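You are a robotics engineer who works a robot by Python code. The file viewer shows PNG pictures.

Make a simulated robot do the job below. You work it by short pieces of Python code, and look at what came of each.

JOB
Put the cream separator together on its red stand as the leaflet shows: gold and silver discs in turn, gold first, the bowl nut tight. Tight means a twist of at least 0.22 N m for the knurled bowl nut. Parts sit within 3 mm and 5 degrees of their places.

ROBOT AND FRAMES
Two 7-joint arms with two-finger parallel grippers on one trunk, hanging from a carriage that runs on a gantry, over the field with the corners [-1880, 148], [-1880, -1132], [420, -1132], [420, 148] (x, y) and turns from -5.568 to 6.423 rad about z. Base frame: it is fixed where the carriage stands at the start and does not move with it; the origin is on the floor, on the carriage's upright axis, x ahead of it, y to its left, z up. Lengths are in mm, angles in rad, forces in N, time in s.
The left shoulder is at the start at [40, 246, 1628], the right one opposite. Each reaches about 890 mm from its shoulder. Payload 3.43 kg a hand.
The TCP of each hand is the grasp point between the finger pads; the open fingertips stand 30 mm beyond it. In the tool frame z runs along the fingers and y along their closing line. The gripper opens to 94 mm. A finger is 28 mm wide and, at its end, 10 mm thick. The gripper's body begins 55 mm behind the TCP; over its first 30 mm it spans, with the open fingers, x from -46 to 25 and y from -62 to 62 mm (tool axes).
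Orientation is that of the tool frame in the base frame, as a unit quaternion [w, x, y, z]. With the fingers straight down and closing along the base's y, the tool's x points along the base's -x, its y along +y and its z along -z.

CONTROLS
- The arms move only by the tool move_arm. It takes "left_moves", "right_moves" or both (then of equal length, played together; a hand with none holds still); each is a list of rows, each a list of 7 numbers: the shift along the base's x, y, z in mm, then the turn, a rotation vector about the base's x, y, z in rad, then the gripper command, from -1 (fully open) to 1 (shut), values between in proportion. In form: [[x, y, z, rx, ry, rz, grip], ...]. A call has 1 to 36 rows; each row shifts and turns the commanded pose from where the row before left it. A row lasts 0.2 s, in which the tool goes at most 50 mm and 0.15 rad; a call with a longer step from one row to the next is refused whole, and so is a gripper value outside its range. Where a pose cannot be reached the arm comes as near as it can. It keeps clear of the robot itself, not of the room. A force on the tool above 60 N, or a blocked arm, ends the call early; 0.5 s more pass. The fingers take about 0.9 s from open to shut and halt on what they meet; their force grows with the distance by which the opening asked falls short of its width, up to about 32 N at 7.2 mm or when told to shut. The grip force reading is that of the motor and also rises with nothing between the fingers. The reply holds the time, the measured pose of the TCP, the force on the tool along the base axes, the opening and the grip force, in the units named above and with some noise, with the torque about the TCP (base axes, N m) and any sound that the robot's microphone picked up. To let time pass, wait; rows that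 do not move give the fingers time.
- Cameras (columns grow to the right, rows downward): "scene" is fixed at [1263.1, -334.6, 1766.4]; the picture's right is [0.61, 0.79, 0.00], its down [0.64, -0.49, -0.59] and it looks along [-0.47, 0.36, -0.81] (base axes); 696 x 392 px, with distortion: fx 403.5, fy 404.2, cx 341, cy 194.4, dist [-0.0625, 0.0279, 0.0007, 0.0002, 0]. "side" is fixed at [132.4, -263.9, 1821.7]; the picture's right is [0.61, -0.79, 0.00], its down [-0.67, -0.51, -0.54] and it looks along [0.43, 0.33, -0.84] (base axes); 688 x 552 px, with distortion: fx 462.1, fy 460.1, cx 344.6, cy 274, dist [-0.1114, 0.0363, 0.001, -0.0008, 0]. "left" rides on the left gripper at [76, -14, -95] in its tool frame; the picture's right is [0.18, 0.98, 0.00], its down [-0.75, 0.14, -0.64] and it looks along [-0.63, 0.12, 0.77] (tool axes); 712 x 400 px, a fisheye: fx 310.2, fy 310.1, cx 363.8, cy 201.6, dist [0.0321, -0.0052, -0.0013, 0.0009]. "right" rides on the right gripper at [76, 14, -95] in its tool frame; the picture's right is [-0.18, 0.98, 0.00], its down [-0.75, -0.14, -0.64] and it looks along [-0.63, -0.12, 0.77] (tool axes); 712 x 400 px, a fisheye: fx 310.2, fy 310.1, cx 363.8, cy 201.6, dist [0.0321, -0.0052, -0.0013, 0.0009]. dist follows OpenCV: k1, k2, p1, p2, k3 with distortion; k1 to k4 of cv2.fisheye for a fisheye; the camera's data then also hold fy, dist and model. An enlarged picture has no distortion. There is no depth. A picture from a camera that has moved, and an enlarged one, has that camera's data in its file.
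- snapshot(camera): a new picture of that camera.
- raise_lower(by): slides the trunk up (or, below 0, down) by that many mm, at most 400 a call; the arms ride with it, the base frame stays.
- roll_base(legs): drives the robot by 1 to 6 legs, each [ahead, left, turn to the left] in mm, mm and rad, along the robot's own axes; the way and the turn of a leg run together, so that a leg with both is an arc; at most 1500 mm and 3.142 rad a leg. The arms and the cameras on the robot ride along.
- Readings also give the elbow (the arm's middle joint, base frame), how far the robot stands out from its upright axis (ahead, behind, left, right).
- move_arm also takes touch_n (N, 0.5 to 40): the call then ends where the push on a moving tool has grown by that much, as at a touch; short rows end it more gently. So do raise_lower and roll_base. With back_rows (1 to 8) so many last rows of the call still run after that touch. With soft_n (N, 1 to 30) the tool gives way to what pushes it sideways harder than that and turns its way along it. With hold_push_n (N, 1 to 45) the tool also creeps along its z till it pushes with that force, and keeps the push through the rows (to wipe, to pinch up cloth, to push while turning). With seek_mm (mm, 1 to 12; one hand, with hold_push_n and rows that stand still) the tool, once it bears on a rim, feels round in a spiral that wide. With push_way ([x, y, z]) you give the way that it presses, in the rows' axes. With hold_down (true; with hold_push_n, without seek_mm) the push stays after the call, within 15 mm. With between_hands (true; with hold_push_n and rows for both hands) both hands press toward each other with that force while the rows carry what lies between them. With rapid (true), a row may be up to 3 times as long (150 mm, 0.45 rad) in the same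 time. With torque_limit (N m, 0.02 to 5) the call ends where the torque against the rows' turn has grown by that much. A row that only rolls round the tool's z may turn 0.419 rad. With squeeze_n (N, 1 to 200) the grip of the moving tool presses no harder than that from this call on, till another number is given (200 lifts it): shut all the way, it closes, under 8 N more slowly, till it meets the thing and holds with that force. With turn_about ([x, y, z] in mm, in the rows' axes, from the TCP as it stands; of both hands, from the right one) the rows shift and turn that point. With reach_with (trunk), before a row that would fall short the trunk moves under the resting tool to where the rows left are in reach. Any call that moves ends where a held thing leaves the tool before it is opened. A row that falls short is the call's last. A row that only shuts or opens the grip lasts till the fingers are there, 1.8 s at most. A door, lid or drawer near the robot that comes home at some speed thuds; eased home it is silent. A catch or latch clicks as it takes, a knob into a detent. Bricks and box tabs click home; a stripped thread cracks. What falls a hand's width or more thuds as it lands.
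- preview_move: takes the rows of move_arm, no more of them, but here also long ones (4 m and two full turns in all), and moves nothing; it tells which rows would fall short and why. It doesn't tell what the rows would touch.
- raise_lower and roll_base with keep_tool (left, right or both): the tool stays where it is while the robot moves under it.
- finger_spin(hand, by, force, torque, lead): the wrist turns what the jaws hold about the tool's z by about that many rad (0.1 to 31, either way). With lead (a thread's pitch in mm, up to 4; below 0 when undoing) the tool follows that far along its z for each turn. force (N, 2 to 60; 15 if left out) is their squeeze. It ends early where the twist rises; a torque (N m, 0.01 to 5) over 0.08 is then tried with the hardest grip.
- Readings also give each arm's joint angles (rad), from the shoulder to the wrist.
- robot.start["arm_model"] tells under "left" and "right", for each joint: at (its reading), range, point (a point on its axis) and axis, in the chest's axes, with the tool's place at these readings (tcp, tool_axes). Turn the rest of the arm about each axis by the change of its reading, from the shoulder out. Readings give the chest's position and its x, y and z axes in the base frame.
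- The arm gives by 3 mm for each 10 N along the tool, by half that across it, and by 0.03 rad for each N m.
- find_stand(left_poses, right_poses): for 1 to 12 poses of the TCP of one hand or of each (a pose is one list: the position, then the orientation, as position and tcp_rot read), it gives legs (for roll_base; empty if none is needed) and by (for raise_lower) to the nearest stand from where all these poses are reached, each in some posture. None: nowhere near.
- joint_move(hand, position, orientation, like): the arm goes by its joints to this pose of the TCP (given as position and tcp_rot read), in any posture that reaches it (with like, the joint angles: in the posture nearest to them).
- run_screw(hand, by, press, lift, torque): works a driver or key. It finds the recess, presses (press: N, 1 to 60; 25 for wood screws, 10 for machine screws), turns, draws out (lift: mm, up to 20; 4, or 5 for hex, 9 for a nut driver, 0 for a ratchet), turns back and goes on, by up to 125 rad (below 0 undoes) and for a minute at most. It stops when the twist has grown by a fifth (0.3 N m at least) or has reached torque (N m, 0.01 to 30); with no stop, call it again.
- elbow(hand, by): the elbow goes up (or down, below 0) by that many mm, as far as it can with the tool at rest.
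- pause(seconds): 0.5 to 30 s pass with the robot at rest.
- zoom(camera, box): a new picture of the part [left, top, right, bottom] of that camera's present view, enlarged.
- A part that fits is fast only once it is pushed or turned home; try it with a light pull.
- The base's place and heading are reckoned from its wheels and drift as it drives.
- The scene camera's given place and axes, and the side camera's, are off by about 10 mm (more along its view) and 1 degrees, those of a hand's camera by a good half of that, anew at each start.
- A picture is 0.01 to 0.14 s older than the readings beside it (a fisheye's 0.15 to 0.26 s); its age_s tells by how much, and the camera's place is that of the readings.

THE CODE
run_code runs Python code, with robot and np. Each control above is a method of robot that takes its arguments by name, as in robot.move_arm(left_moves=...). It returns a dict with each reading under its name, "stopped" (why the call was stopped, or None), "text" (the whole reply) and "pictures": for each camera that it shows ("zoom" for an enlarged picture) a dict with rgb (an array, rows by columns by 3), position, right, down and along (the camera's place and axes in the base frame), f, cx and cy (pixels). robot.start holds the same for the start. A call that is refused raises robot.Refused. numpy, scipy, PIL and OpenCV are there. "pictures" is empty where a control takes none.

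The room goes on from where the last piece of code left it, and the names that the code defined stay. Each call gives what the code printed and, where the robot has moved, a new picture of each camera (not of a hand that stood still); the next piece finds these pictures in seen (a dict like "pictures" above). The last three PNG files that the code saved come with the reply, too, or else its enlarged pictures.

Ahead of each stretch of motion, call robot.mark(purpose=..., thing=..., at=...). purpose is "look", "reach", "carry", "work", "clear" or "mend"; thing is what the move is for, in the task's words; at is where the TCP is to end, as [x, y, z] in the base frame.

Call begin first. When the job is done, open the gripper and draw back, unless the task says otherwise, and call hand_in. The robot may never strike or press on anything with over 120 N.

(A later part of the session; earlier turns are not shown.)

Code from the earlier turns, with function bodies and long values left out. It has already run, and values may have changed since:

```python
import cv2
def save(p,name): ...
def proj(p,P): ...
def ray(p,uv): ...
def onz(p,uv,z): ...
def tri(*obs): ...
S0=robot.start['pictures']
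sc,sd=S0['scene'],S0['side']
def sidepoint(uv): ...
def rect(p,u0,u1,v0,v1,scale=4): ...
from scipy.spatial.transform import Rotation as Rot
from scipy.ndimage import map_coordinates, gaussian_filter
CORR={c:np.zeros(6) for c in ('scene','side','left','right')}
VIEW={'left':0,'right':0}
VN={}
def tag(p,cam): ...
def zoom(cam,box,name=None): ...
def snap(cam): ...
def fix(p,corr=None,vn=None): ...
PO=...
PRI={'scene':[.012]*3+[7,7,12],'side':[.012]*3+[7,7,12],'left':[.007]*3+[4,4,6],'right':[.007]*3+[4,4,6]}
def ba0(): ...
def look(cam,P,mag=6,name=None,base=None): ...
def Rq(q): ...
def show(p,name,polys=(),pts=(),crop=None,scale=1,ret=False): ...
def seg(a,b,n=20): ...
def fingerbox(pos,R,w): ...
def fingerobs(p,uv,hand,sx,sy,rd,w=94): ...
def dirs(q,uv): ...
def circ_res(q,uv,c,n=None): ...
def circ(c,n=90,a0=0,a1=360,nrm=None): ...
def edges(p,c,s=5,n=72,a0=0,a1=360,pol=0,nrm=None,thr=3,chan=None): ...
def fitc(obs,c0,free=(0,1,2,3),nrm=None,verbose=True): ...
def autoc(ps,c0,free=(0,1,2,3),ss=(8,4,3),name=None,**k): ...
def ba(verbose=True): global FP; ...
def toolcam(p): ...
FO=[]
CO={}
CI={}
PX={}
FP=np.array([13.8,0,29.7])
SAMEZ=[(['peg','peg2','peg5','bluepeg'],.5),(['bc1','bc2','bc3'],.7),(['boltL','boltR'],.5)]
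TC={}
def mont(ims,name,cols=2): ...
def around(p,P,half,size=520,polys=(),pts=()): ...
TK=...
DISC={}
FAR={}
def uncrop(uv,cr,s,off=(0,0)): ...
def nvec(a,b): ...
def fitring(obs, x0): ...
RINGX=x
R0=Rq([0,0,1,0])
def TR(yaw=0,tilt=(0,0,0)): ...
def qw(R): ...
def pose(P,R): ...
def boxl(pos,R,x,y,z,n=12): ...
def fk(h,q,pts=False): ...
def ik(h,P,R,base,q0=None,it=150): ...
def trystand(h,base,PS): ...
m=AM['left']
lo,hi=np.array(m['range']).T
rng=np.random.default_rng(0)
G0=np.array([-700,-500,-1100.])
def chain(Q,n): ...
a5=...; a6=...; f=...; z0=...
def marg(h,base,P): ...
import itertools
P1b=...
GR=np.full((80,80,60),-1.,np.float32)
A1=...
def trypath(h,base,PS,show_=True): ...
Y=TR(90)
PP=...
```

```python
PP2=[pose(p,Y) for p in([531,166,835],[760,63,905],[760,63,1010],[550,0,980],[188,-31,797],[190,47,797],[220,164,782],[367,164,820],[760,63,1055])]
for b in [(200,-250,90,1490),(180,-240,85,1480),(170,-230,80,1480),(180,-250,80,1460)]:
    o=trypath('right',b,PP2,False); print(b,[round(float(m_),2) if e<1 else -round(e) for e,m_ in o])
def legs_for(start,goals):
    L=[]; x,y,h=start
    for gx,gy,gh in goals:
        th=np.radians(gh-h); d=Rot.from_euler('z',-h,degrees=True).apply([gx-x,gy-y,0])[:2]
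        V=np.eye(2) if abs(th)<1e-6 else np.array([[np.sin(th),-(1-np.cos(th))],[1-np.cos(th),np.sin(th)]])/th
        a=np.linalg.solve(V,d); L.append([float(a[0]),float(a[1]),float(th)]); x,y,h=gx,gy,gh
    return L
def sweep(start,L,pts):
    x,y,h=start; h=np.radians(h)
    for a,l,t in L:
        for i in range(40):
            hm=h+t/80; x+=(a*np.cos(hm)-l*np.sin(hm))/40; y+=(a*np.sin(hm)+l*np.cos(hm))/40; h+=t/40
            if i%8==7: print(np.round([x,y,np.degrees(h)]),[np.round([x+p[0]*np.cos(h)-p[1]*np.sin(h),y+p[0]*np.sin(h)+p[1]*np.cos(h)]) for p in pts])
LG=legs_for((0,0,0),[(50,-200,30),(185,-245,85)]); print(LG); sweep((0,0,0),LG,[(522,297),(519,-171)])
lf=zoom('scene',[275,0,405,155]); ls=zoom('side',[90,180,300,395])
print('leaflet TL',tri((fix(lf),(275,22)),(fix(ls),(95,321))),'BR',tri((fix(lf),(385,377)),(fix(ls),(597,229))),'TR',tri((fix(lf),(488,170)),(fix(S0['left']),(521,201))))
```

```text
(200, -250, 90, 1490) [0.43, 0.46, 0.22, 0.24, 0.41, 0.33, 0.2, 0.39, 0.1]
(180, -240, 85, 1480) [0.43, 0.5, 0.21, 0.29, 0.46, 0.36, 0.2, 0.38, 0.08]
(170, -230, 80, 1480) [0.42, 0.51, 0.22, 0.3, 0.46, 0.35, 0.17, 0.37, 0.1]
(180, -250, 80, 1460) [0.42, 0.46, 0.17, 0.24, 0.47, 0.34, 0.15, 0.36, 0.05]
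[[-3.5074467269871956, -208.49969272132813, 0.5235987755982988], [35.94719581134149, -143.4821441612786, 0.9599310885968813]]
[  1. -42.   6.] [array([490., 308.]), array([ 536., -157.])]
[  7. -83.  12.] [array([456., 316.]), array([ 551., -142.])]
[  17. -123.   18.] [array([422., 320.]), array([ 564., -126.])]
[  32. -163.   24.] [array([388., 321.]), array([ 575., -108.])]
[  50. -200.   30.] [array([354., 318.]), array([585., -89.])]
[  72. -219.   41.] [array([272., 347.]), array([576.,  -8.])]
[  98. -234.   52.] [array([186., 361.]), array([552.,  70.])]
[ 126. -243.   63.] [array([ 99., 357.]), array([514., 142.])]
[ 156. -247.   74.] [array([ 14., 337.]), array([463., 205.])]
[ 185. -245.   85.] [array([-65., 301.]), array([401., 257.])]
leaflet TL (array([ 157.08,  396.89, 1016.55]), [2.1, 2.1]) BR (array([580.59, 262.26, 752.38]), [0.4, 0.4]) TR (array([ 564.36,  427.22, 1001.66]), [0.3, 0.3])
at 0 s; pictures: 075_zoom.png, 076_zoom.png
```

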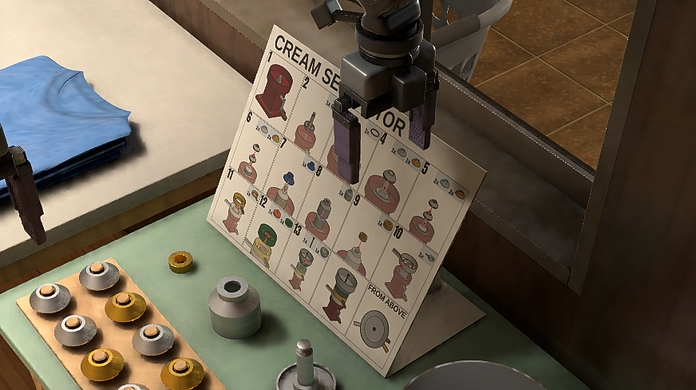

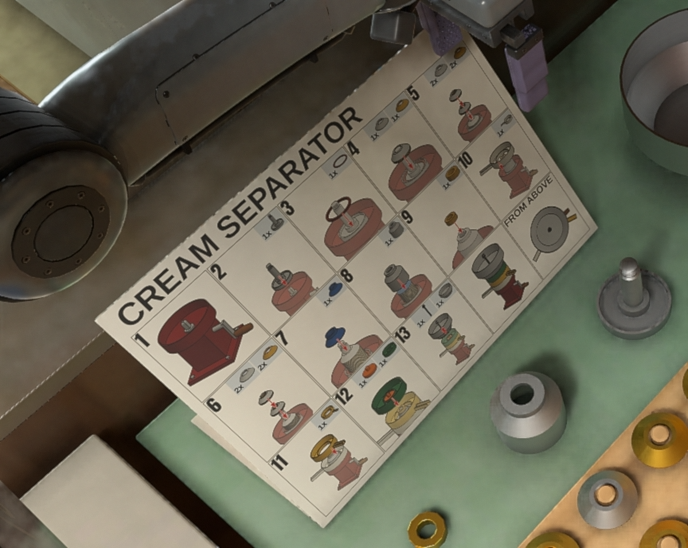

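```python
c=autoc(FAR['gold'],[1031,182.8,788,75],ss=(6,3,3),pol=-1,chan=[1,0,-1],a0=0,a1=170)
cg=autoc(FAR['gold'],[1031,182.8,788,72],ss=(3,3),pol=1,name='goldin')
cgr=autoc(FAR['green'],[1020,371,789,72],ss=(4,3),pol=1,name='greenin')
cgi=autoc(FAR['green'],[1019.5,371.5,775.6,28],ss=(4,3),pol=1,name='greenring')
cw=autoc(FAR['white'][:1],[1012.5,-10.5,788.5,72],free=(0,1),ss=(8,4,3),pol=1)
ci=autoc(FAR['gold'],[1031,182.8,770,42],ss=(8,4,3),pol=1)
print('nozzle'); cn=autoc(TK,[773,244,784,6],ss=(4,3),pol=1,n=36)
PL=[look('scene',[631,-9,820]),look('side',[631,-9,820]),look('right',[631,-9,830],base=S0['right']),look('left',[631,-9,830],base=S0['left'])]
mont([around(p,[631,-9,820],75,polys=[circ([631,-9,878,12],40),circ([631,-9,864,12],40),circ([631,-9,783,12],40),circ([631,-9,758,12],40)]) for p in PL],'a.png')
mont([around(p,[1031,183,775],95,polys=[circ(cg,90),circ(ci,60),circ([*cg[:2],750,72],60)]) for p in FAR['gold']]+[around(p,[1020,371,775],95,polys=[circ(cgr,90),circ(cgi,60),circ([*cgr[:2],750,72],60)]) for p in FAR['green']],'b.png')
```

```text
circle [1029.38  183.24  790.47   75.02] [('scene', 72, 0.13), ('side', 72, 0.14)]
  circle [1029.38  183.24  790.47   75.02] [('scene', 72, 0.13), ('side', 72, 0.14)]
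  circle [1029.39  183.23  790.65   72.02] [('scene', 22, 0.19), ('side', 45, 0.11)]
  circle [1029.52  183.33  790.51   72.11] [('scene', 67, 0.21), ('side', 57, 0.21)]
  circle [1018.93  371.6   790.23   72.08] [('scene', 67, 0.22), ('side', 61, 0.19)]
  circle [1018.88  371.58  776.2    27.87] [('scene', 72, 0.21), ('side', 72, 0.2)]
  circle [1008.7    -9.55  788.5    72.  ] [('scene', 62, 0.42)]
  circle [1029.47  183.28  770.49   41.85] [('scene', 69, 0.2), ('side', 71, 0.21)]
nozzle
  circle [772.66 244.18 783.81   6.13] [('scene', 36, 0.25), ('side', 29, 0.28), ('right', 29, 0.78), ('left', 34, 0.41)]
crop scene (196, 40, 503, 347) 1.69
crop side (161, 95, 519, 452) 1.45
crop right (70, 164, 529, 623) 1.13
crop left (280, 221, 640, 582) 1.44
crop scene (163, 0, 502, 325) 1.53
crop side (130, 104, 488, 463) 1.45
crop scene (179, 10, 500, 331) 1.62
crop side (150, 104, 494, 449) 1.51
at 0 s; pictures: a.png, b.png
```

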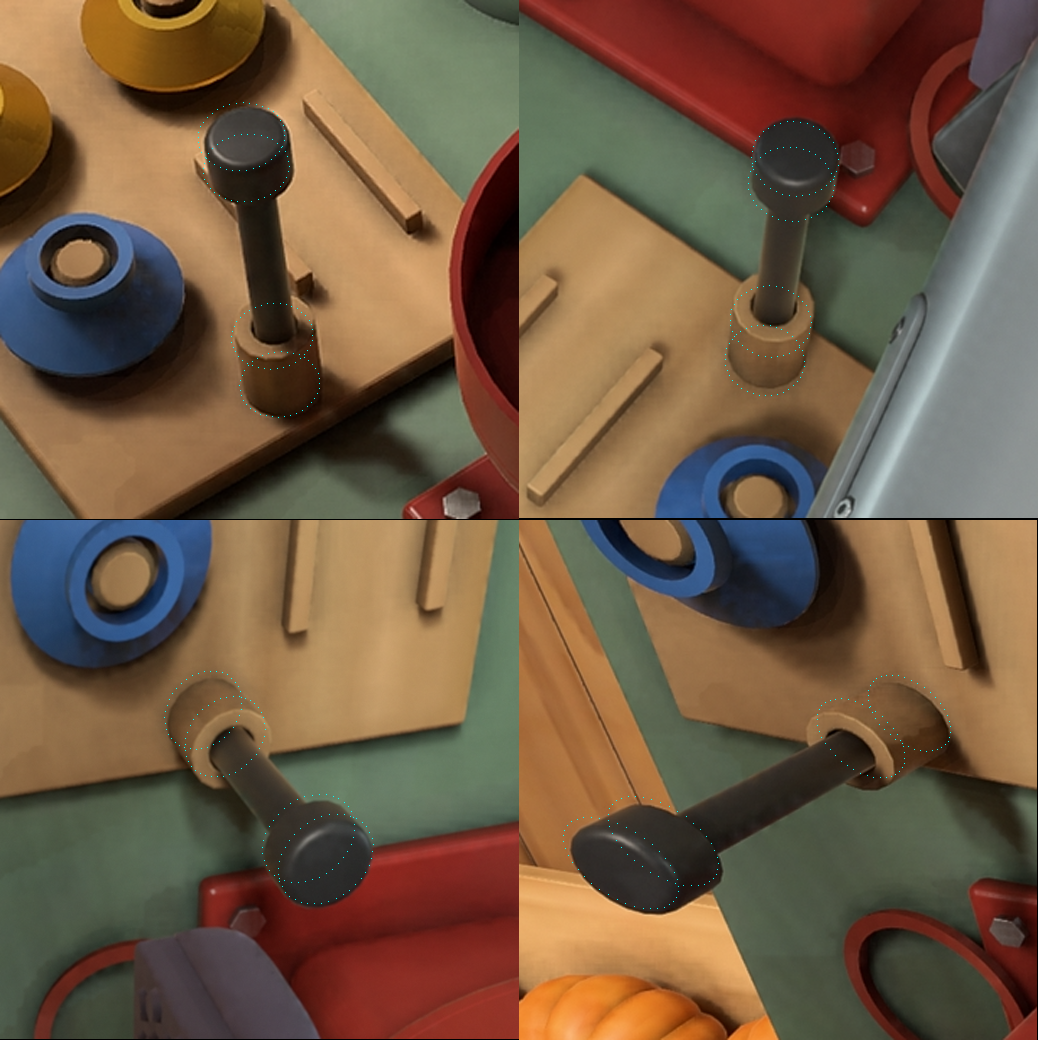

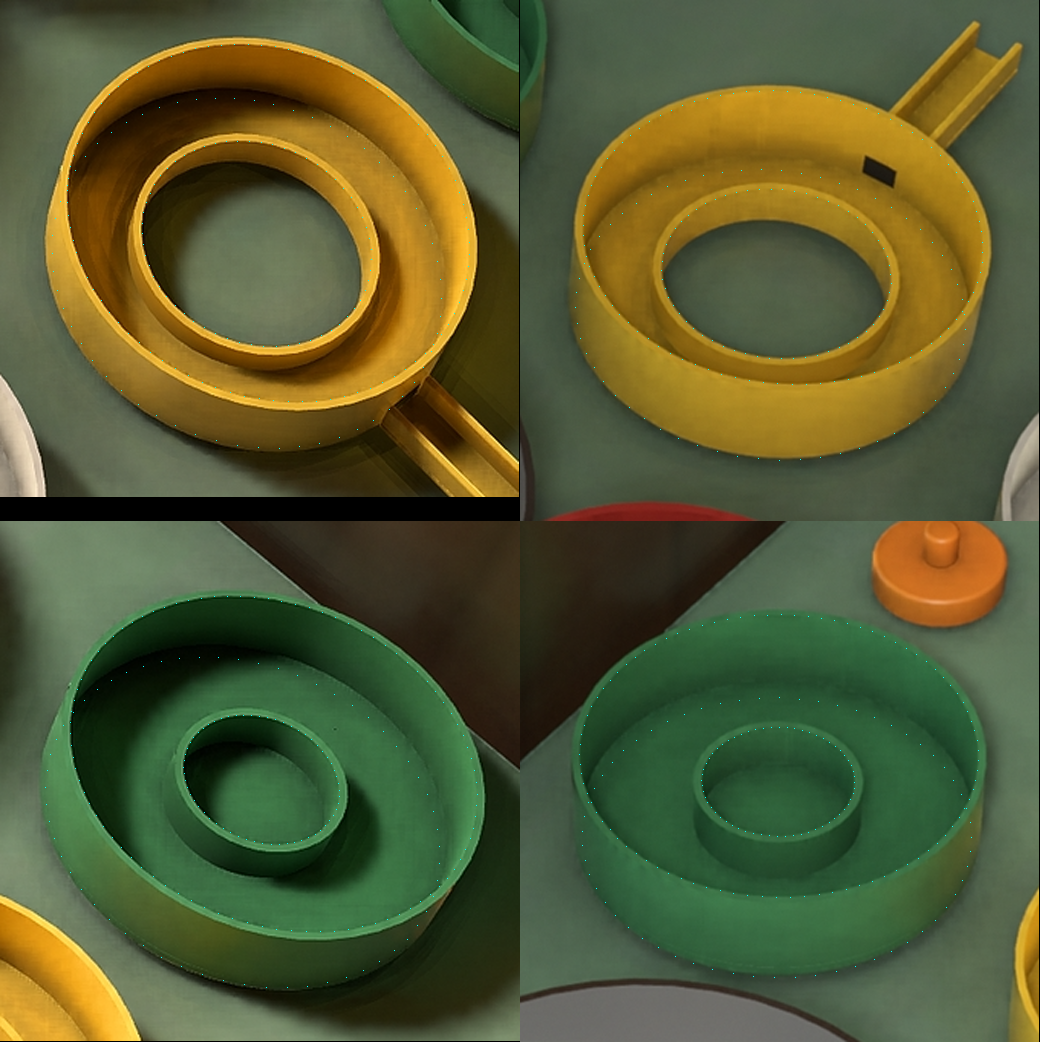

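```python
ba(False); print({k:np.round(v,1) for k,v in CI.items()})
robot.mark(purpose='reach',thing='bowl base',at=[531,166,835])
r=robot.roll_base(legs=LG); print(r['text'])
```

```text
{'standin': array([759.8,  63. , 894.4,  71.9]), 'basein': array([531.1, 165.7, 763.5,  37.1]), 'tank': array([773.3, 244.8, 849.5, 104.7]), 'blue': array([578. , -41.4, 772.6,  29.1]), 'g5': array([501.5,  38.6, 772.9,  29. ]), 'g5b': array([500. , -39.4, 773. ,  29. ]), 'hoodhole': array([366.7, 164.3, 815.4,  11.6]), 'goldin': array([1029.7,  183.3,  790.6,   72.1]), 'greenin': array([1019.1,  371.5,  790.3,   72.1]), 'greenring': array([1019. ,  371.5,  776.3,   27.9])}
time: 4.4
left_position: [-57.8, 302.9, 1079.4]
left_tcp_rot: [0.0, -0.67, 0.742, 0.0]
left_force: [0.1, 0.5, 0.6]
left_wrist_torque: [-0.02, 0.01, 0.01]
left_gripper_width: 94.0
left_grasp_force: 0.1
left_joint angles: [0.283, 0.023, 0.087, 1.258, 0.098, -1.543, -0.188]
left_elbow: [-57.5, -56.3, 1311.5]
right_position: [406.9, 249.5, 1180.5]
right_tcp_rot: [0.0, -0.67, 0.742, 0.0]
right_force: [-0.6, 0.8, -0.4]
right_wrist_torque: [0.04, 0.03, 0.0]
right_gripper_width: 94.2
right_grasp_force: 0.1
right_joint angles: [0.284, -0.047, -0.147, 1.529, -0.012, -1.819, 0.166]
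right_elbow: [423.7, -105.1, 1313.1]
trunk travel left (down, up): [-781.0, 0.0]
robot x, y, heading: [181.0, -244.9, 1.472]
stands out: [568.0, 94.0, 358.0, 306.0]
chest position: [182.6, -246.2, 1628.3]
chest axes: [[0.1034, 0.9946, -0.0001], [-0.9946, 0.1034, -0.0001], [-0.0001, 0.0001, 1.0]]
at 4 s; pictures: scene, right, left, side
```

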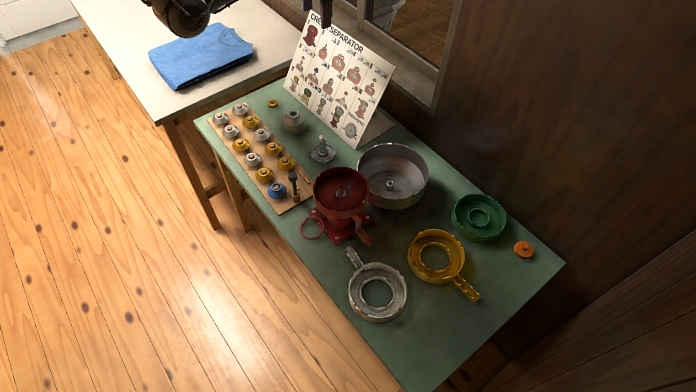

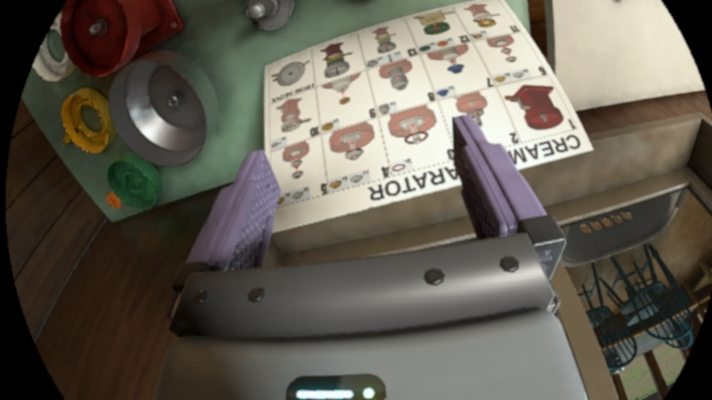

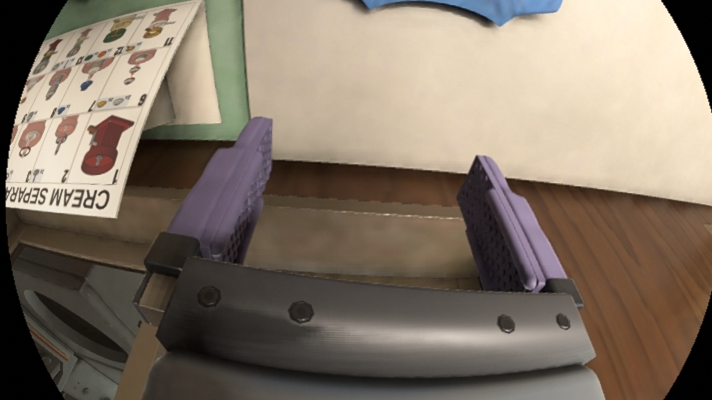

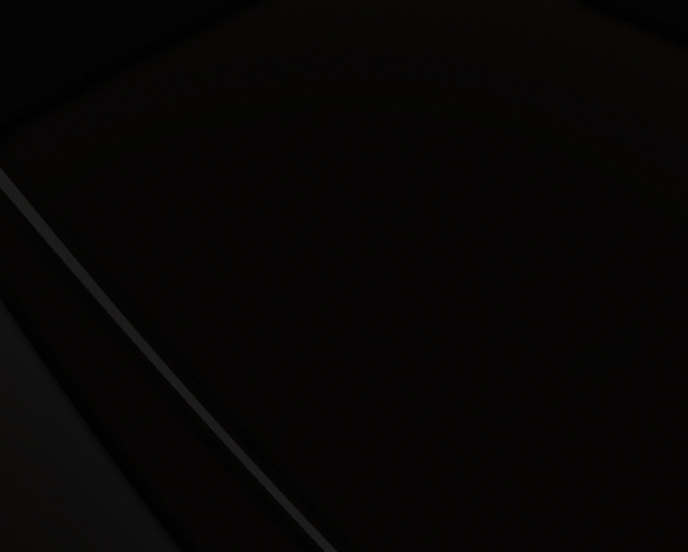

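```python
src2='''
def tag(p,cam):
    p['cam']=cam; p['stand']=CURS if cam in VIEW else 0
    p['view']=(cam,tuple(np.round(p['position'],1))+tuple(np.round(p['along'],4))) if cam in VIEW else None
    return p
def stT(s,S=None):
    S=STAND if S is None else S; d=S[s]; c,sn=np.cos(d[2]),np.sin(d[2]); R=np.array([[c,-sn,0],[sn,c,0],[0,0,1.]]); pv=np.r_[PIV[s],0]
    return R,pv-R@pv+[d[0],d[1],0]
def fix(p,corr=None,vn=None,S=None):
    corr=CORR if corr is None else corr; vn=VN if vn is None else vn
    if '_R' not in p or p.get('tool'):
        R=np.stack([p['right'],p['down'],p['along']],1); U,_,Vt=np.linalg.svd(R); p['_R']=U@Vt
    R=p['_R']; c=corr[p['cam']]
    if p['view'] in vn: c=c+vn[p['view']]
    R2=R@cv2.Rodrigues(np.array(c[:3],float))[0]; pos=np.array(p['position'])+R@c[3:]
    if p.get('stand',0): Rs,ts=stT(p['stand'],S); R2=Rs@R2; pos=Rs@pos+ts
    q=dict(p); q['position']=pos; q['right'],q['down'],q['along']=R2.T
    return q
def toolcam(p):
    q=dict(p); q.update(TC[p['cam']]); q['view']=None; q['stand']=0; q['tool']=True; return q
def fingerobs(p,uv,hand,sx,sy,rd,w=94): FO.append((p,np.array(uv,float),np.array(rd[hand+'_position']),Rq(rd[hand+'_tcp_rot']),sx,sy,w,hand,CURS))
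def ba(verbose=True):
    global FP
    from scipy.sparse import lil_matrix
    pn=list(PO); cn=list(CO); cams=list(CORR); sts=[s for s in STAND if s]
    views=list({p['view'] for n in pn for p,_ in PO[n] if p['view']}|{p['view'] for n in cn for p,_ in CO[n] if p['view']})
    B={}
    for c in cams: B['c',c]=CORR[c]
    B['f',0]=FP
    for s in sts: B['s',s]=STAND[s]
    for v in views: B['v',v]=VN.get(v,np.zeros(6))
    for n in pn: B['p',n]=tri(*[(fix(p),uv) for p,uv in PO[n]])[0]
    for n in cn: B['k',n]=CI[n]
    sl={}; i=0
    for k,v in B.items(): sl[k]=slice(i,i+len(v)); i+=len(v)
    x=np.concatenate([np.array(v,float) for v in B.values()]); T=[]
    def dep(p): return [('c',p['cam'])]+([('v',p['view'])] if ('v',p['view']) in sl else [])+([('s',p['stand'])] if p.get('stand',0) else [])
    def fx(p,x): return fix(p,{p['cam']:x[sl['c',p['cam']]]},{p['view']:x[sl['v',p['view']]]} if ('v',p['view']) in sl else {},{p['stand']:x[sl['s',p['stand']]]} if p.get('stand',0) else None)
    for c in cams: T.append(([('c',c)],lambda x,c=c:x[sl['c',c]]/PRI[c]))
    T.append(([('f',0)],lambda x:(x[sl['f',0]]-[13.8,0.3,29.7])/.4))
    for s in sts: T.append(([('s',s)],lambda x,s=s:x[sl['s',s]]/[15,15,.03]))
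    for v in views: T.append(([('v',v)],lambda x,v=v:x[sl['v',v]]/VSIG))
    for n in pn:
        for p,uv in PO[n]: T.append((dep(p)+[('p',n)],lambda x,p=p,uv=uv,n=n:(proj(fx(p,x),x[sl['p',n]])[0]-uv)/1.5))
    for n in cn:
        for p,uv in CO[n]:
            if len(uv)>5: T.append((dep(p)+[('k',n)],lambda x,p=p,uv=uv,n=n:circ_res(fx(p,x),uv,x[sl['k',n]])/(.5*np.sqrt(max(len(uv),6)/6))))
    for o in FO:
        p,uv,pos,R,sx,sy,w,h=o[:8]; s=o[8] if len(o)>8 else 0
        def g(x,p=p,uv=uv,pos=pos,R=R,sx=sx,sy=sy,w=w,h=h,s=s):
            F=x[sl['f',0]]; Pt=np.array([sx*F[0],sy*(w/2+F[1]),F[2]])
            if p['cam']==h: return (proj(fx(toolcam(p),x),Pt)[0]-uv)/3
            P=pos+R.apply(Pt)
            if s: Rs,ts=stT(s,{s:x[sl['s',s]]}); P=Rs@P+ts
            return (proj(fx(p,x),P)[0]-uv)/2.5
        T.append((dep(p)+[('f',0)]+([('s',s)] if s else []),g))
    for grp,sg in SAMEZ:
        ks=[('p',n) if n in pn else ('k',n) for n in grp]
        T.append((ks,lambda x,ks=ks,sg=sg:(lambda zz:(zz-zz.mean())/sg)(np.array([x[sl[k]][2] for k in ks]))))
    for it in range(8):
        Hs=np.zeros((len(x),len(x))); gs=np.zeros(len(x)); cost=0
        for ks,fn in T:
            idx=np.unique(np.concatenate([np.arange(sl[k].start,sl[k].stop) for k in ks])); r0=fn(x); J=np.zeros((len(r0),len(idx)))
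            for j,ii in enumerate(idx):
                x[ii]+=1e-5; J[:,j]=(fn(x)-r0)/1e-5; x[ii]-=1e-5
            w=1/np.sqrt(1+r0**2/4); cost+=(r0**2*w).sum(); Hs[np.ix_(idx,idx)]+=J.T@(J*w[:,None]); gs[idx]+=J.T@(r0*w)
        dx=-np.linalg.solve(Hs+1e-6*np.eye(len(x)),gs); x+=dx
        if np.abs(dx).max()<.02: break
    sd_=np.sqrt(np.diag(np.linalg.inv(Hs+1e-6*np.eye(len(x)))))
    for (t,k),s in sl.items():
        if t=='f': FP=x[s].copy()
        else: dict(c=CORR,s=STAND,v=VN,p=PX,k=CI)[t][k]=x[s].copy()
    if verbose:
        for c in cams: print(c,CORR[c][:3]*57.3,CORR[c][3:],'sd',sd_[sl['c',c]][3:])
        print('finger',FP,'cost',round(cost,1),'stands',{s:(STAND[s]*[1,1,57.3]).round(2).tolist() for s in sts})
        for v in views: print(v[0],np.array(v[1][:3]),VN[v][:3]*57.3,VN[v][3:])
        for n in cn: print(n,CI[n],'sd',sd_[sl['k',n]][:3],[round(float(np.median(np.abs(circ_res(fix(p),uv,CI[n])))),2) for p,uv in CO[n] if len(uv)])
def addc(name,p,ss=(10,5,3),free=(0,1),**k):
    c=CI[name].copy()
    for s in ss:
        uv=edges(p,c,s,**k); c=fitc([(p,uv)],c,free,verbose=False)
    e=np.abs(circ_res(fix(p),uv,c)); CO[name].append((p,uv[e<2])); print(name,'seen off by',c[:3]-CI[name][:3],len(uv),(e<2).sum(),round(float(np.median(e)),2)); return c
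'''
exec(src2)
VSIG=np.array([.002,.002,.002,.5,.5,.5])
STAND={0:np.zeros(3),1:np.zeros(3)}; PIV={0:np.zeros(2),1:np.array([182.,-245.])}; CURS=1
hb=snap('right')
v1={n:look('right',CI[n][:3],mag=mg,base=hb) for n,mg in(('standin',5),('tank',4.5),('basein',6),('goldin',6),('greenin',6))}
mont([show(v1[n],None,[circ(CI[n],90)],ret=True) for n in v1],'a.png',3)
```

```text
at 4 s; pictures: none, as the robot has not moved
```

View /workdir/runs/start0/a.png

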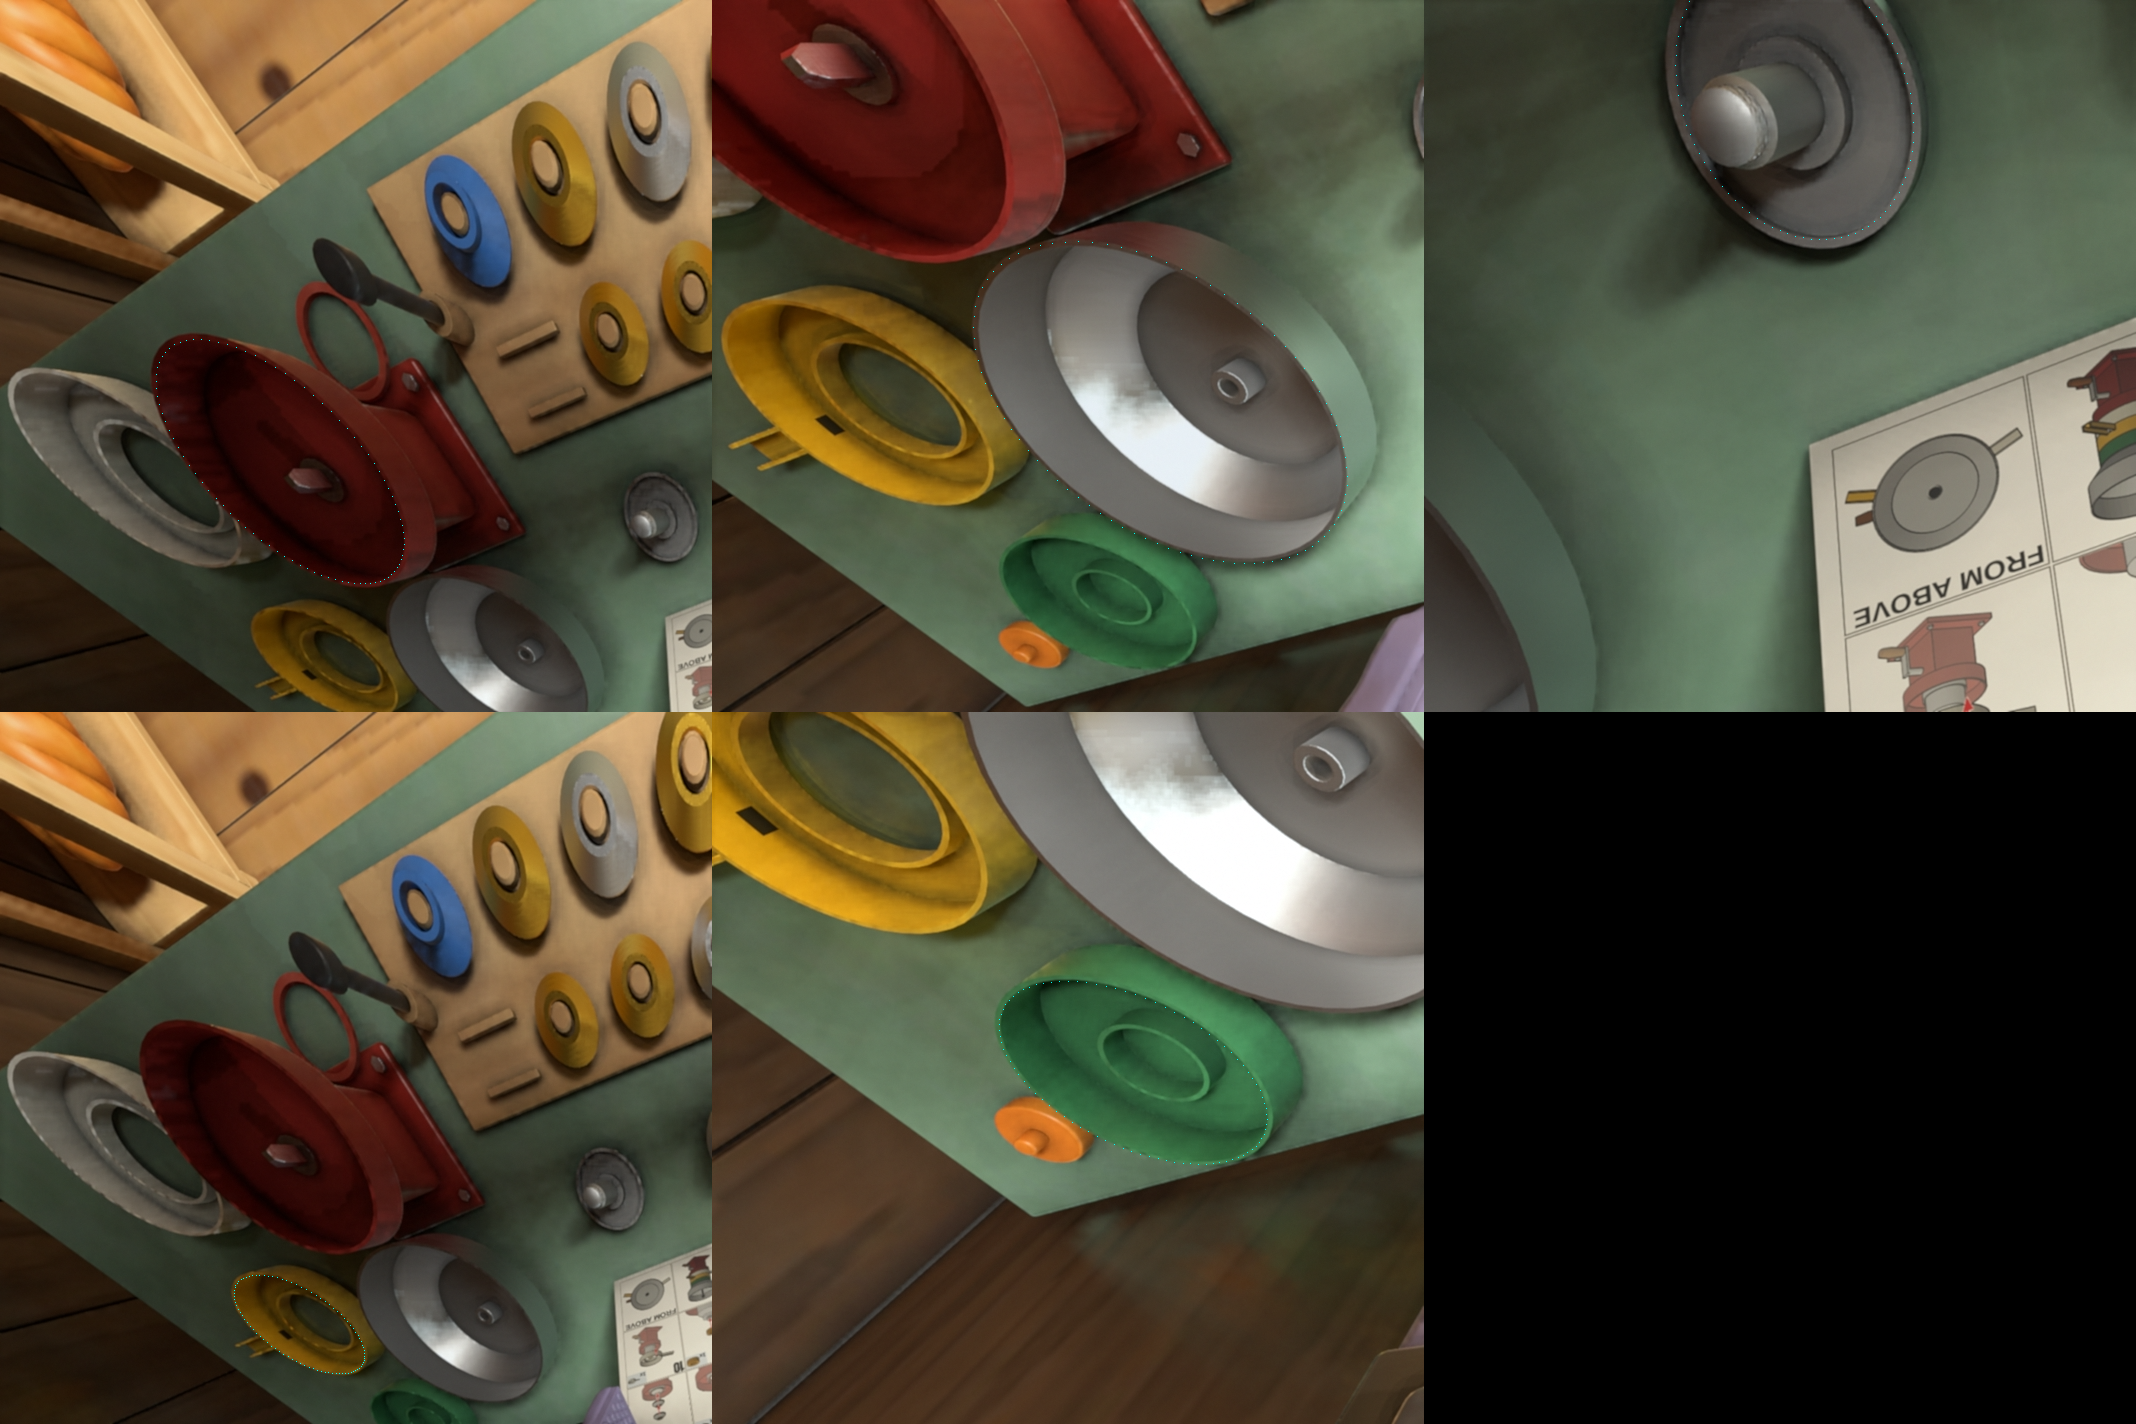

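```python
addc('standin',v1['standin'],ss=(4,3),pol=1,chan=[1,0,0],thr=1.5); addc('tank',v1['tank'],ss=(5,3),pol=1); addc('basein',v1['basein'],ss=(5,3),pol=1,thr=1.5)
addc('greenin',v1['greenin'],ss=(4,3),pol=1); addc('greenring',v1['greenin'],ss=(4,3),pol=1); addc('goldin',v1['tank'],ss=(4,3),pol=1)
addc('blue',v1['standin'],ss=(5,3),pol=1,chan=[1,0,-1]); addc('g5',v1['standin'],ss=(4,3),pol=1,chan=[0,0,1],thr=1.5); addc('g5b',v1['standin'],ss=(4,3),pol=1,chan=[0,0,1],thr=1.5)
SAMEZ+= [(['blue','g5','g5b'],.2),(['goldin','greenin'],.3)]
ba()
src3='''
RD={}
def upd(r):
    for k,v in r.items():
        if k not in('pictures','text'): RD[k]=v
    return r
def W(h):
    Rs,ts=stT(CURS); return Rs@np.array(RD[h+'_position'])+ts, Rot.from_matrix(Rs)*Rq(RD[h+'_tcp_rot'])
def rep(P): Rs,ts=stT(CURS); return Rs.T@(np.array(P,float)-ts)
def repR(R): return Rot.from_matrix(stT(CURS)[0]).inv()*R
def gw(w): return float(np.clip(1-2*w/94.,-1,1))
CMD={}
def sync(h,grip=None):
    P,R=W(h); CMD[h]=[P,R,CMD[h][2] if grip is None else grip]
def brief(r,h):
    P,R=W(h); a=R*R0.inv(); 
    print('t',r.get('time'),'stop',r['stopped'],'| P',P.round(1),'yaw %.1f'%a.as_euler('xyz',degrees=True)[2],'tilt',a.apply([0,0,1])[:2].round(3).tolist(),'F',r.get(h+'_force'),'T',r.get(h+'_wrist_torque'),'w',r.get(h+'_gripper_width'),r.get(h+'_grasp_force'),'q',r.get(h+'_joint angles'))
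    known=('time','left_','right_','trunk travel','robot x','stands out','chest ')
    ex=[l for l in r['text'].split('\\n') if not l.startswith(known)]
    if ex: print('   ',ex)
def path(h,way,R1=None,g1=None,vmax=45,acc=14,rad=40,vend=0,rspan=(0,1),gspan=(0,.7),start=None,wmax=.13):
    P0,Ra,ga=CMD[h] if start is None else start; R1=Ra if R1 is None else R1; g1=ga if g1 is None else g1
    pts=[np.array(P0,float)]+[np.array(w[:3],float) for w in way]; rads=[0]+[w[3] if len(w)>3 else rad for w in way]
    D=[pts[0]]
    for i in range(1,len(pts)-1):
        a,b,c=pts[i-1:i+2]; la,lb=np.linalg.norm(b-a),np.linalg.norm(c-b)
        ra=min(rads[i],la*(1 if i==1 else .5)); rb=min(rads[i],lb*(1 if i==len(pts)-2 else .5))
        s=b+(a-b)*ra/max(la,1e-9); e=b+(c-b)*rb/max(lb,1e-9); D+=list(seg(D[-1],s,30)[1:])
        t=np.linspace(0,1,30)[1:,None]; D+=list((1-t)**2*s+2*t*(1-t)*b+t*t*e)
    D+=list(seg(D[-1],pts[-1],30)[1:]); D=np.array(D); S=np.r_[0,np.cumsum(np.linalg.norm(np.diff(D,axis=0),axis=1))]+np.arange(len(D))*1e-9
    L=max(S[-1],1e-3); ss=np.linspace(0,L,400); X=np.stack([np.interp(ss,S,D[:,k]) for k in range(3)],1); ds=ss[1]
    rv=(R1*Ra.inv()).as_rotvec(); sm=lambda u:(lambda v:v*v*(3-2*v)*.5+v*.5)(np.clip(u,0,1))
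    fr=sm((ss/L-rspan[0])/(rspan[1]-rspan[0])); k=gaussian_filter(np.linalg.norm(np.gradient(np.gradient(X,ds,axis=0),ds,axis=0),axis=1),3)
    v=np.minimum(vmax,np.sqrt(acc*1.3/np.maximum(k,1e-9))); v=np.minimum(v,wmax/np.maximum(np.gradient(fr,ds)*np.linalg.norm(rv),1e-9)); v[0]=2; v[-1]=max(vend,2)
    for i in range(1,400): v[i]=min(v[i],np.sqrt(v[i-1]**2+2*acc*ds))
    for i in range(398,-1,-1): v[i]=min(v[i],np.sqrt(v[i+1]**2+2*acc*ds))
    T=np.r_[0,np.cumsum(2*ds/(v[1:]+v[:-1]))]; n=max(1,int(np.ceil(T[-1]))); out=[]
    for t in np.linspace(0,T[-1],n+1)[1:]:
        s=np.interp(t,T,ss); out.append([np.array([np.interp(s,ss,X[:,k]) for k in range(3)]),Rot.from_rotvec(rv*np.interp(s,ss,fr))*Ra,ga if s/L<gspan[0] else g1])
    return out
def rows(h,PS):
    prev=CMD[h]; out=[]
    for P,R,g in PS:
        out.append([float(v) for v in np.r_[rep(P)-rep(prev[0]),(repR(R)*repR(prev[1]).inv()).as_rotvec(),g]]); prev=[P,R,g]
    return out
def still(h,n,g=None,last=None):
    P,R,g0=CMD[h] if last is None else last; return [[P,R,g0 if g is None else g] for _ in range(n)]
def prev_(h,PS):
    t=robot.preview_move(**{h+'_moves':rows(h,PS)})['text']; print('preview',len(PS),t); return t
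def run(h,PS,**k):
    r=upd(robot.move_arm(**{h+'_moves':rows(h,PS)},**k))
    CMD[h]=list(PS[-1])
    if r['stopped'] or 'hold_push_n' in k or 'soft_n' in k: sync(h)
    brief(r,h); return r
def mark(purpose,thing,at): robot.mark(purpose=purpose,thing=thing,at=[round(float(v),1) for v in rep(at)])
'''
exec(src3); upd(r)
mark('reach','bowl base',[531,166,835])
r=upd(robot.raise_lower(by=-140)); brief(r,'right'); print(r['chest position'],r['left_position'])
sync('right',-1); sync('left',-1)
YAW=85; RT=TR(YAW)
PS=path('right',[[*CI['basein'][:2],940],[*CI['basein'][:2],895]],RT,gw(44)); prev_('right',PS)
```

```text
standin seen off by [-0.21  0.23  0.  ] 57 53 0.55
tank seen off by [-0.25 -0.82  0.  ] 33 31 0.28
basein seen off by [ 0.27 -0.44  0.  ] 48 45 0.47
greenin seen off by [-1.57 -0.73  0.  ] 71 71 0.42
greenring seen off by [-1.93 -1.15  0.  ] 71 71 0.34
goldin seen off by [-1.1  -0.11  0.  ] 54 51 0.32
blue seen off by [0.35 0.2  0.  ] 70 70 0.17
g5 seen off by [1.03 0.35 0.  ] 60 45 0.28
g5b seen off by [0.47 0.36 0.  ] 50 46 0.23
scene [-0.46  0.35  0.24] [4.42 3.19 0.58] sd [1.43 1.27 1.46]
side [-0.55 -0.24  0.14] [ 1.05  5.05 -1.42] sd [1.12 1.   1.23]
left [-0.13  0.64 -0.2 ] [-6.46 -2.06  1.31] sd [0.36 0.43 0.63]
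right [-0.72  0.44  0.26] [  1.02   0.59 -11.5 ] sd [0.31 0.39 0.66]
finger [13.68  0.81 29.7 ] cost 371.4 stands {1: [-0.85, 0.14, 0.02]}
right [ 384.8  178.2 1274.4] [-0.05  0.02  0.01] [ 0.    0.48 -0.6 ]
left [ 445.9  282.3 1176.5] [ 0.02  0.02 -0.02] [-0.18 -0.24  0.38]
right [ 442.4 -155.7 1275.7] [-0.04 -0.    0.01] [-0.1  -0.09  0.01]
standin [759.72  62.9  894.12  71.85] sd [0.51 0.45 0.71] [0.17, 0.17, 0.2, 0.21, 0.27]
basein [530.96 165.7  763.16  37.12] sd [0.44 0.4  0.82] [0.26, 0.35, 0.24, 0.29, 0.23]
tank [773.27 244.73 849.14 104.72] sd [0.56 0.55 0.79] [0.37, 0.19, 0.16, 0.81, 0.27]
blue [577.78 -41.5  772.38  29.08] sd [0.48 0.39 0.8 ] [0.21, 0.22, 0.3, 0.33, 0.23]
g5 [501.39  38.55 772.54  28.98] sd [0.44 0.37 0.79] [0.39, 0.54, 0.65, 0.64, 0.53]
g5b [499.86 -39.44 772.62  29.08] sd [0.47 0.39 0.79] [0.26, 0.7, 0.37, 0.27, 0.2]
hoodhole [366.5  164.38 815.03  11.57] sd [0.48 0.45 0.84] [0.07, 0.09]
goldin [1029.69  183.16  790.04   72.07] sd [0.84 0.77 0.91] [0.23, 0.11, 0.24]
greenin [1019.07  371.52  789.74   72.1 ] sd [0.87 0.89 0.95] [0.12, 0.12, 0.41]
greenring [1019.02  371.53  775.5    27.83] sd [0.87 0.89 0.98] [0.17, 0.14, 0.11]
t 6.7 stop None | P [ 406.1  251.7 1041.4] yaw 84.2 tilt [0.0, 0.0] F [-0.3, 0.4, 1.1] T [0.02, -0.01, -0.01] w 94.2 0.0 q [0.283, -0.047, -0.147, 1.525, -0.014, -1.812, 0.168]
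[184.1, -247.3, 1490.4] [-57.4, 302.7, 939.9]
preview 8 every row is in reach
at 7 s; pictures: scene, right, left, side
```

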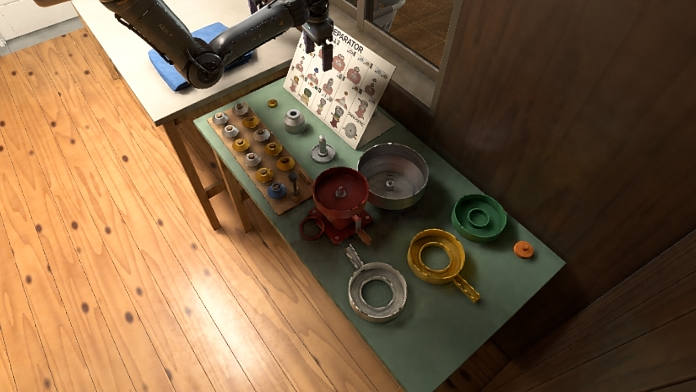

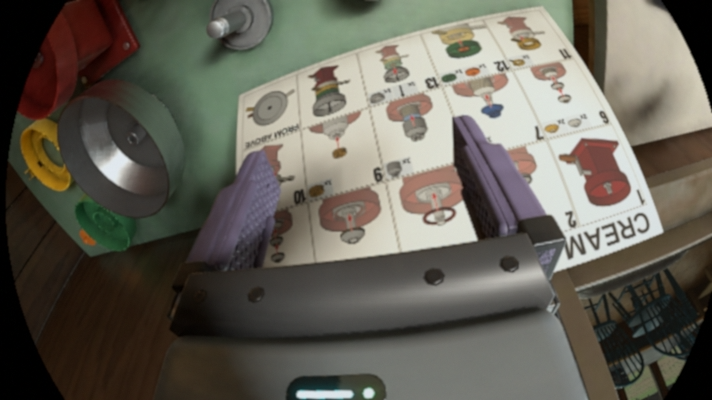

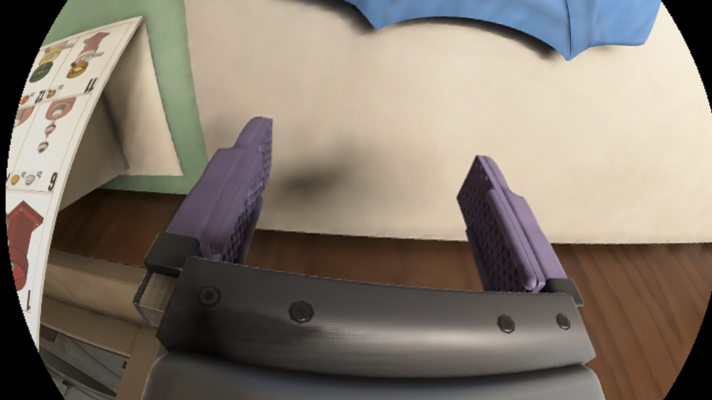

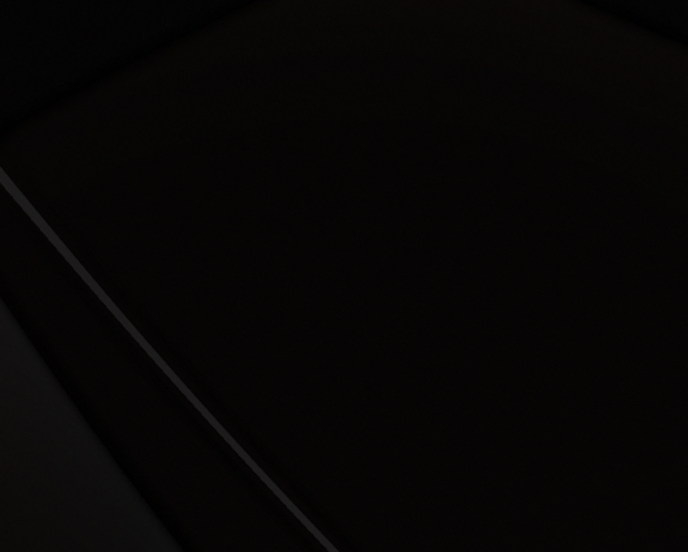

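```python
r=run('right',PS)
hb=snap('right'); P,R=W('right')
a=look('right',CI['basein'][:3]+[0,0,30],mag=3,base=hb); b=look('scene',[531,166,840])
addc('basein',a,ss=(8,4,3),pol=1,thr=1.5)
FBn=fingerbox(P,R,r['right_gripper_width']+1.6)
B0=CI['basein']
mont([show(a,None,FBn+[circ(B0,60),circ([*B0[:2],826,11],30),circ([*B0[:2],836,9],30),circ([*B0[:2],771,17],30)],ret=True),show(b,None,FBn+[circ(B0,60)],ret=True)],'a.png')
```

```text
t 8.7 stop None | P [530.3 165.3 893.3] yaw 84.7 tilt [0.001, 0.001] F [-0.2, 0.0, 0.7] T [-0.01, 0.01, 0.01] w 44.4 0.0 q [0.065, 0.019, 0.148, 1.389, -0.093, -1.457, -0.066]
    ["right joints allow a turn about the tool's z of: [2.618, -5.411]"]
basein seen off by [ 0.04 -1.29  0.  ] 14 10 1.19
at 9 s; pictures: scene, right, side, a.png
```

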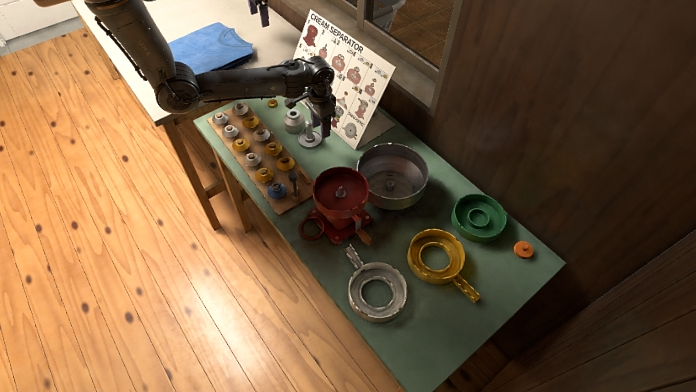

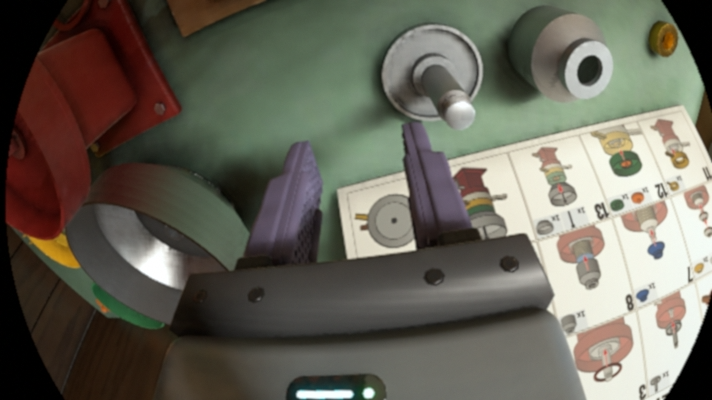

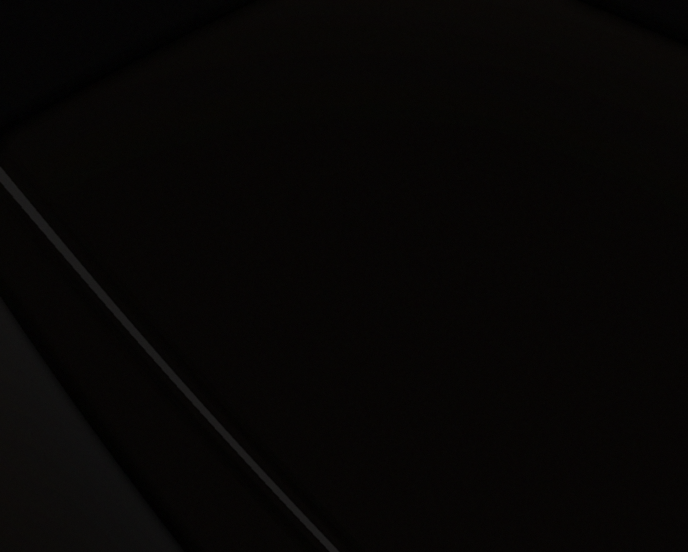

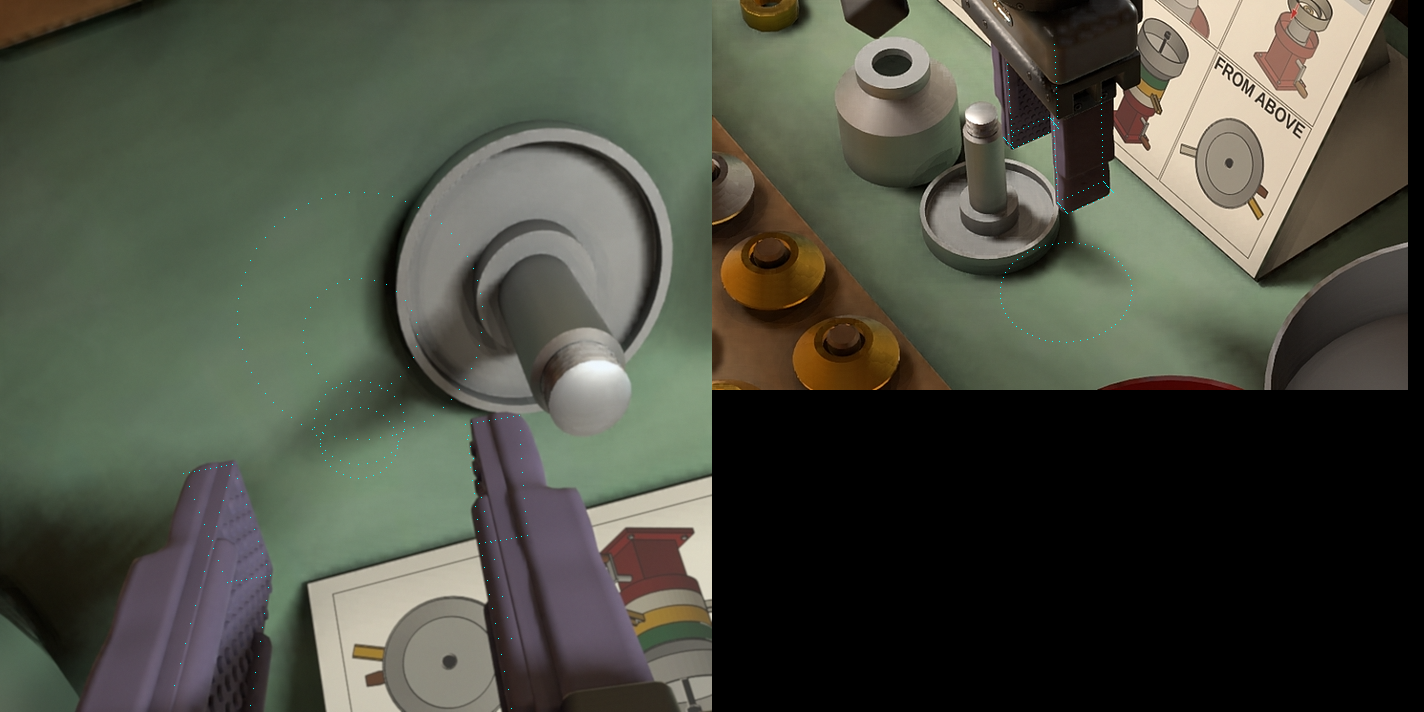

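```python
CO['basein'].pop()
g=onz(fix(a),(533,268),763); print(g)
cb=autoc([a,b],[*g[:2],763.2,37.1],free=(0,1,2),ss=(8,4,3),pol=1,thr=1.5)
for p in(a,b): autoc([p],cb,free=(0,1),ss=(3,),pol=1,thr=1.5)
a2=look('right',[366,164,800],mag=5,base=hb); addc('hoodhole',a2,ss=(8,4,3),pol=1); addc('hoodhole',b,ss=(4,3),pol=1)
sc2=snap('scene')
allp=[circ([*DISC[k][0],773,29],24) for k in DISC]+[circ(CI[n],40) for n in CI]+[circ(RINGX[:4],24,nrm=nvec(*RINGX[5:])),circ([220,163.7,763,17],16),circ([1008.7,-9.5,790,72],40)]
show(zoom('scene',[190,80,550,330]),'a.png',allp,scale=2)
mont([show(a,None,[circ(cb,60),circ([*cb[:2],826,11],30),circ([*cb[:2],836,9],30),circ([*cb[:2],771,17],30)],ret=True),show(a2,None,[circ(CI['hoodhole'],40)],ret=True)],'b.png')
```

```text
[477.77 162.93 763.  ]
  circle [480.62 160.91 772.28  37.1 ] [('right', 27, 0.78), ('scene', 33, 1.21)]
  circle [480.88 160.92 772.28  37.1 ] [('right', 29, 0.57)]
  circle [480.63 161.29 772.28  37.1 ] [('scene', 33, 1.12)]
hoodhole seen off by [-0.78 -0.04  0.  ] 72 72 0.27
hoodhole seen off by [-0.26  0.03  0.  ] 72 72 0.05
at 9 s; pictures: a.png, b.png
```

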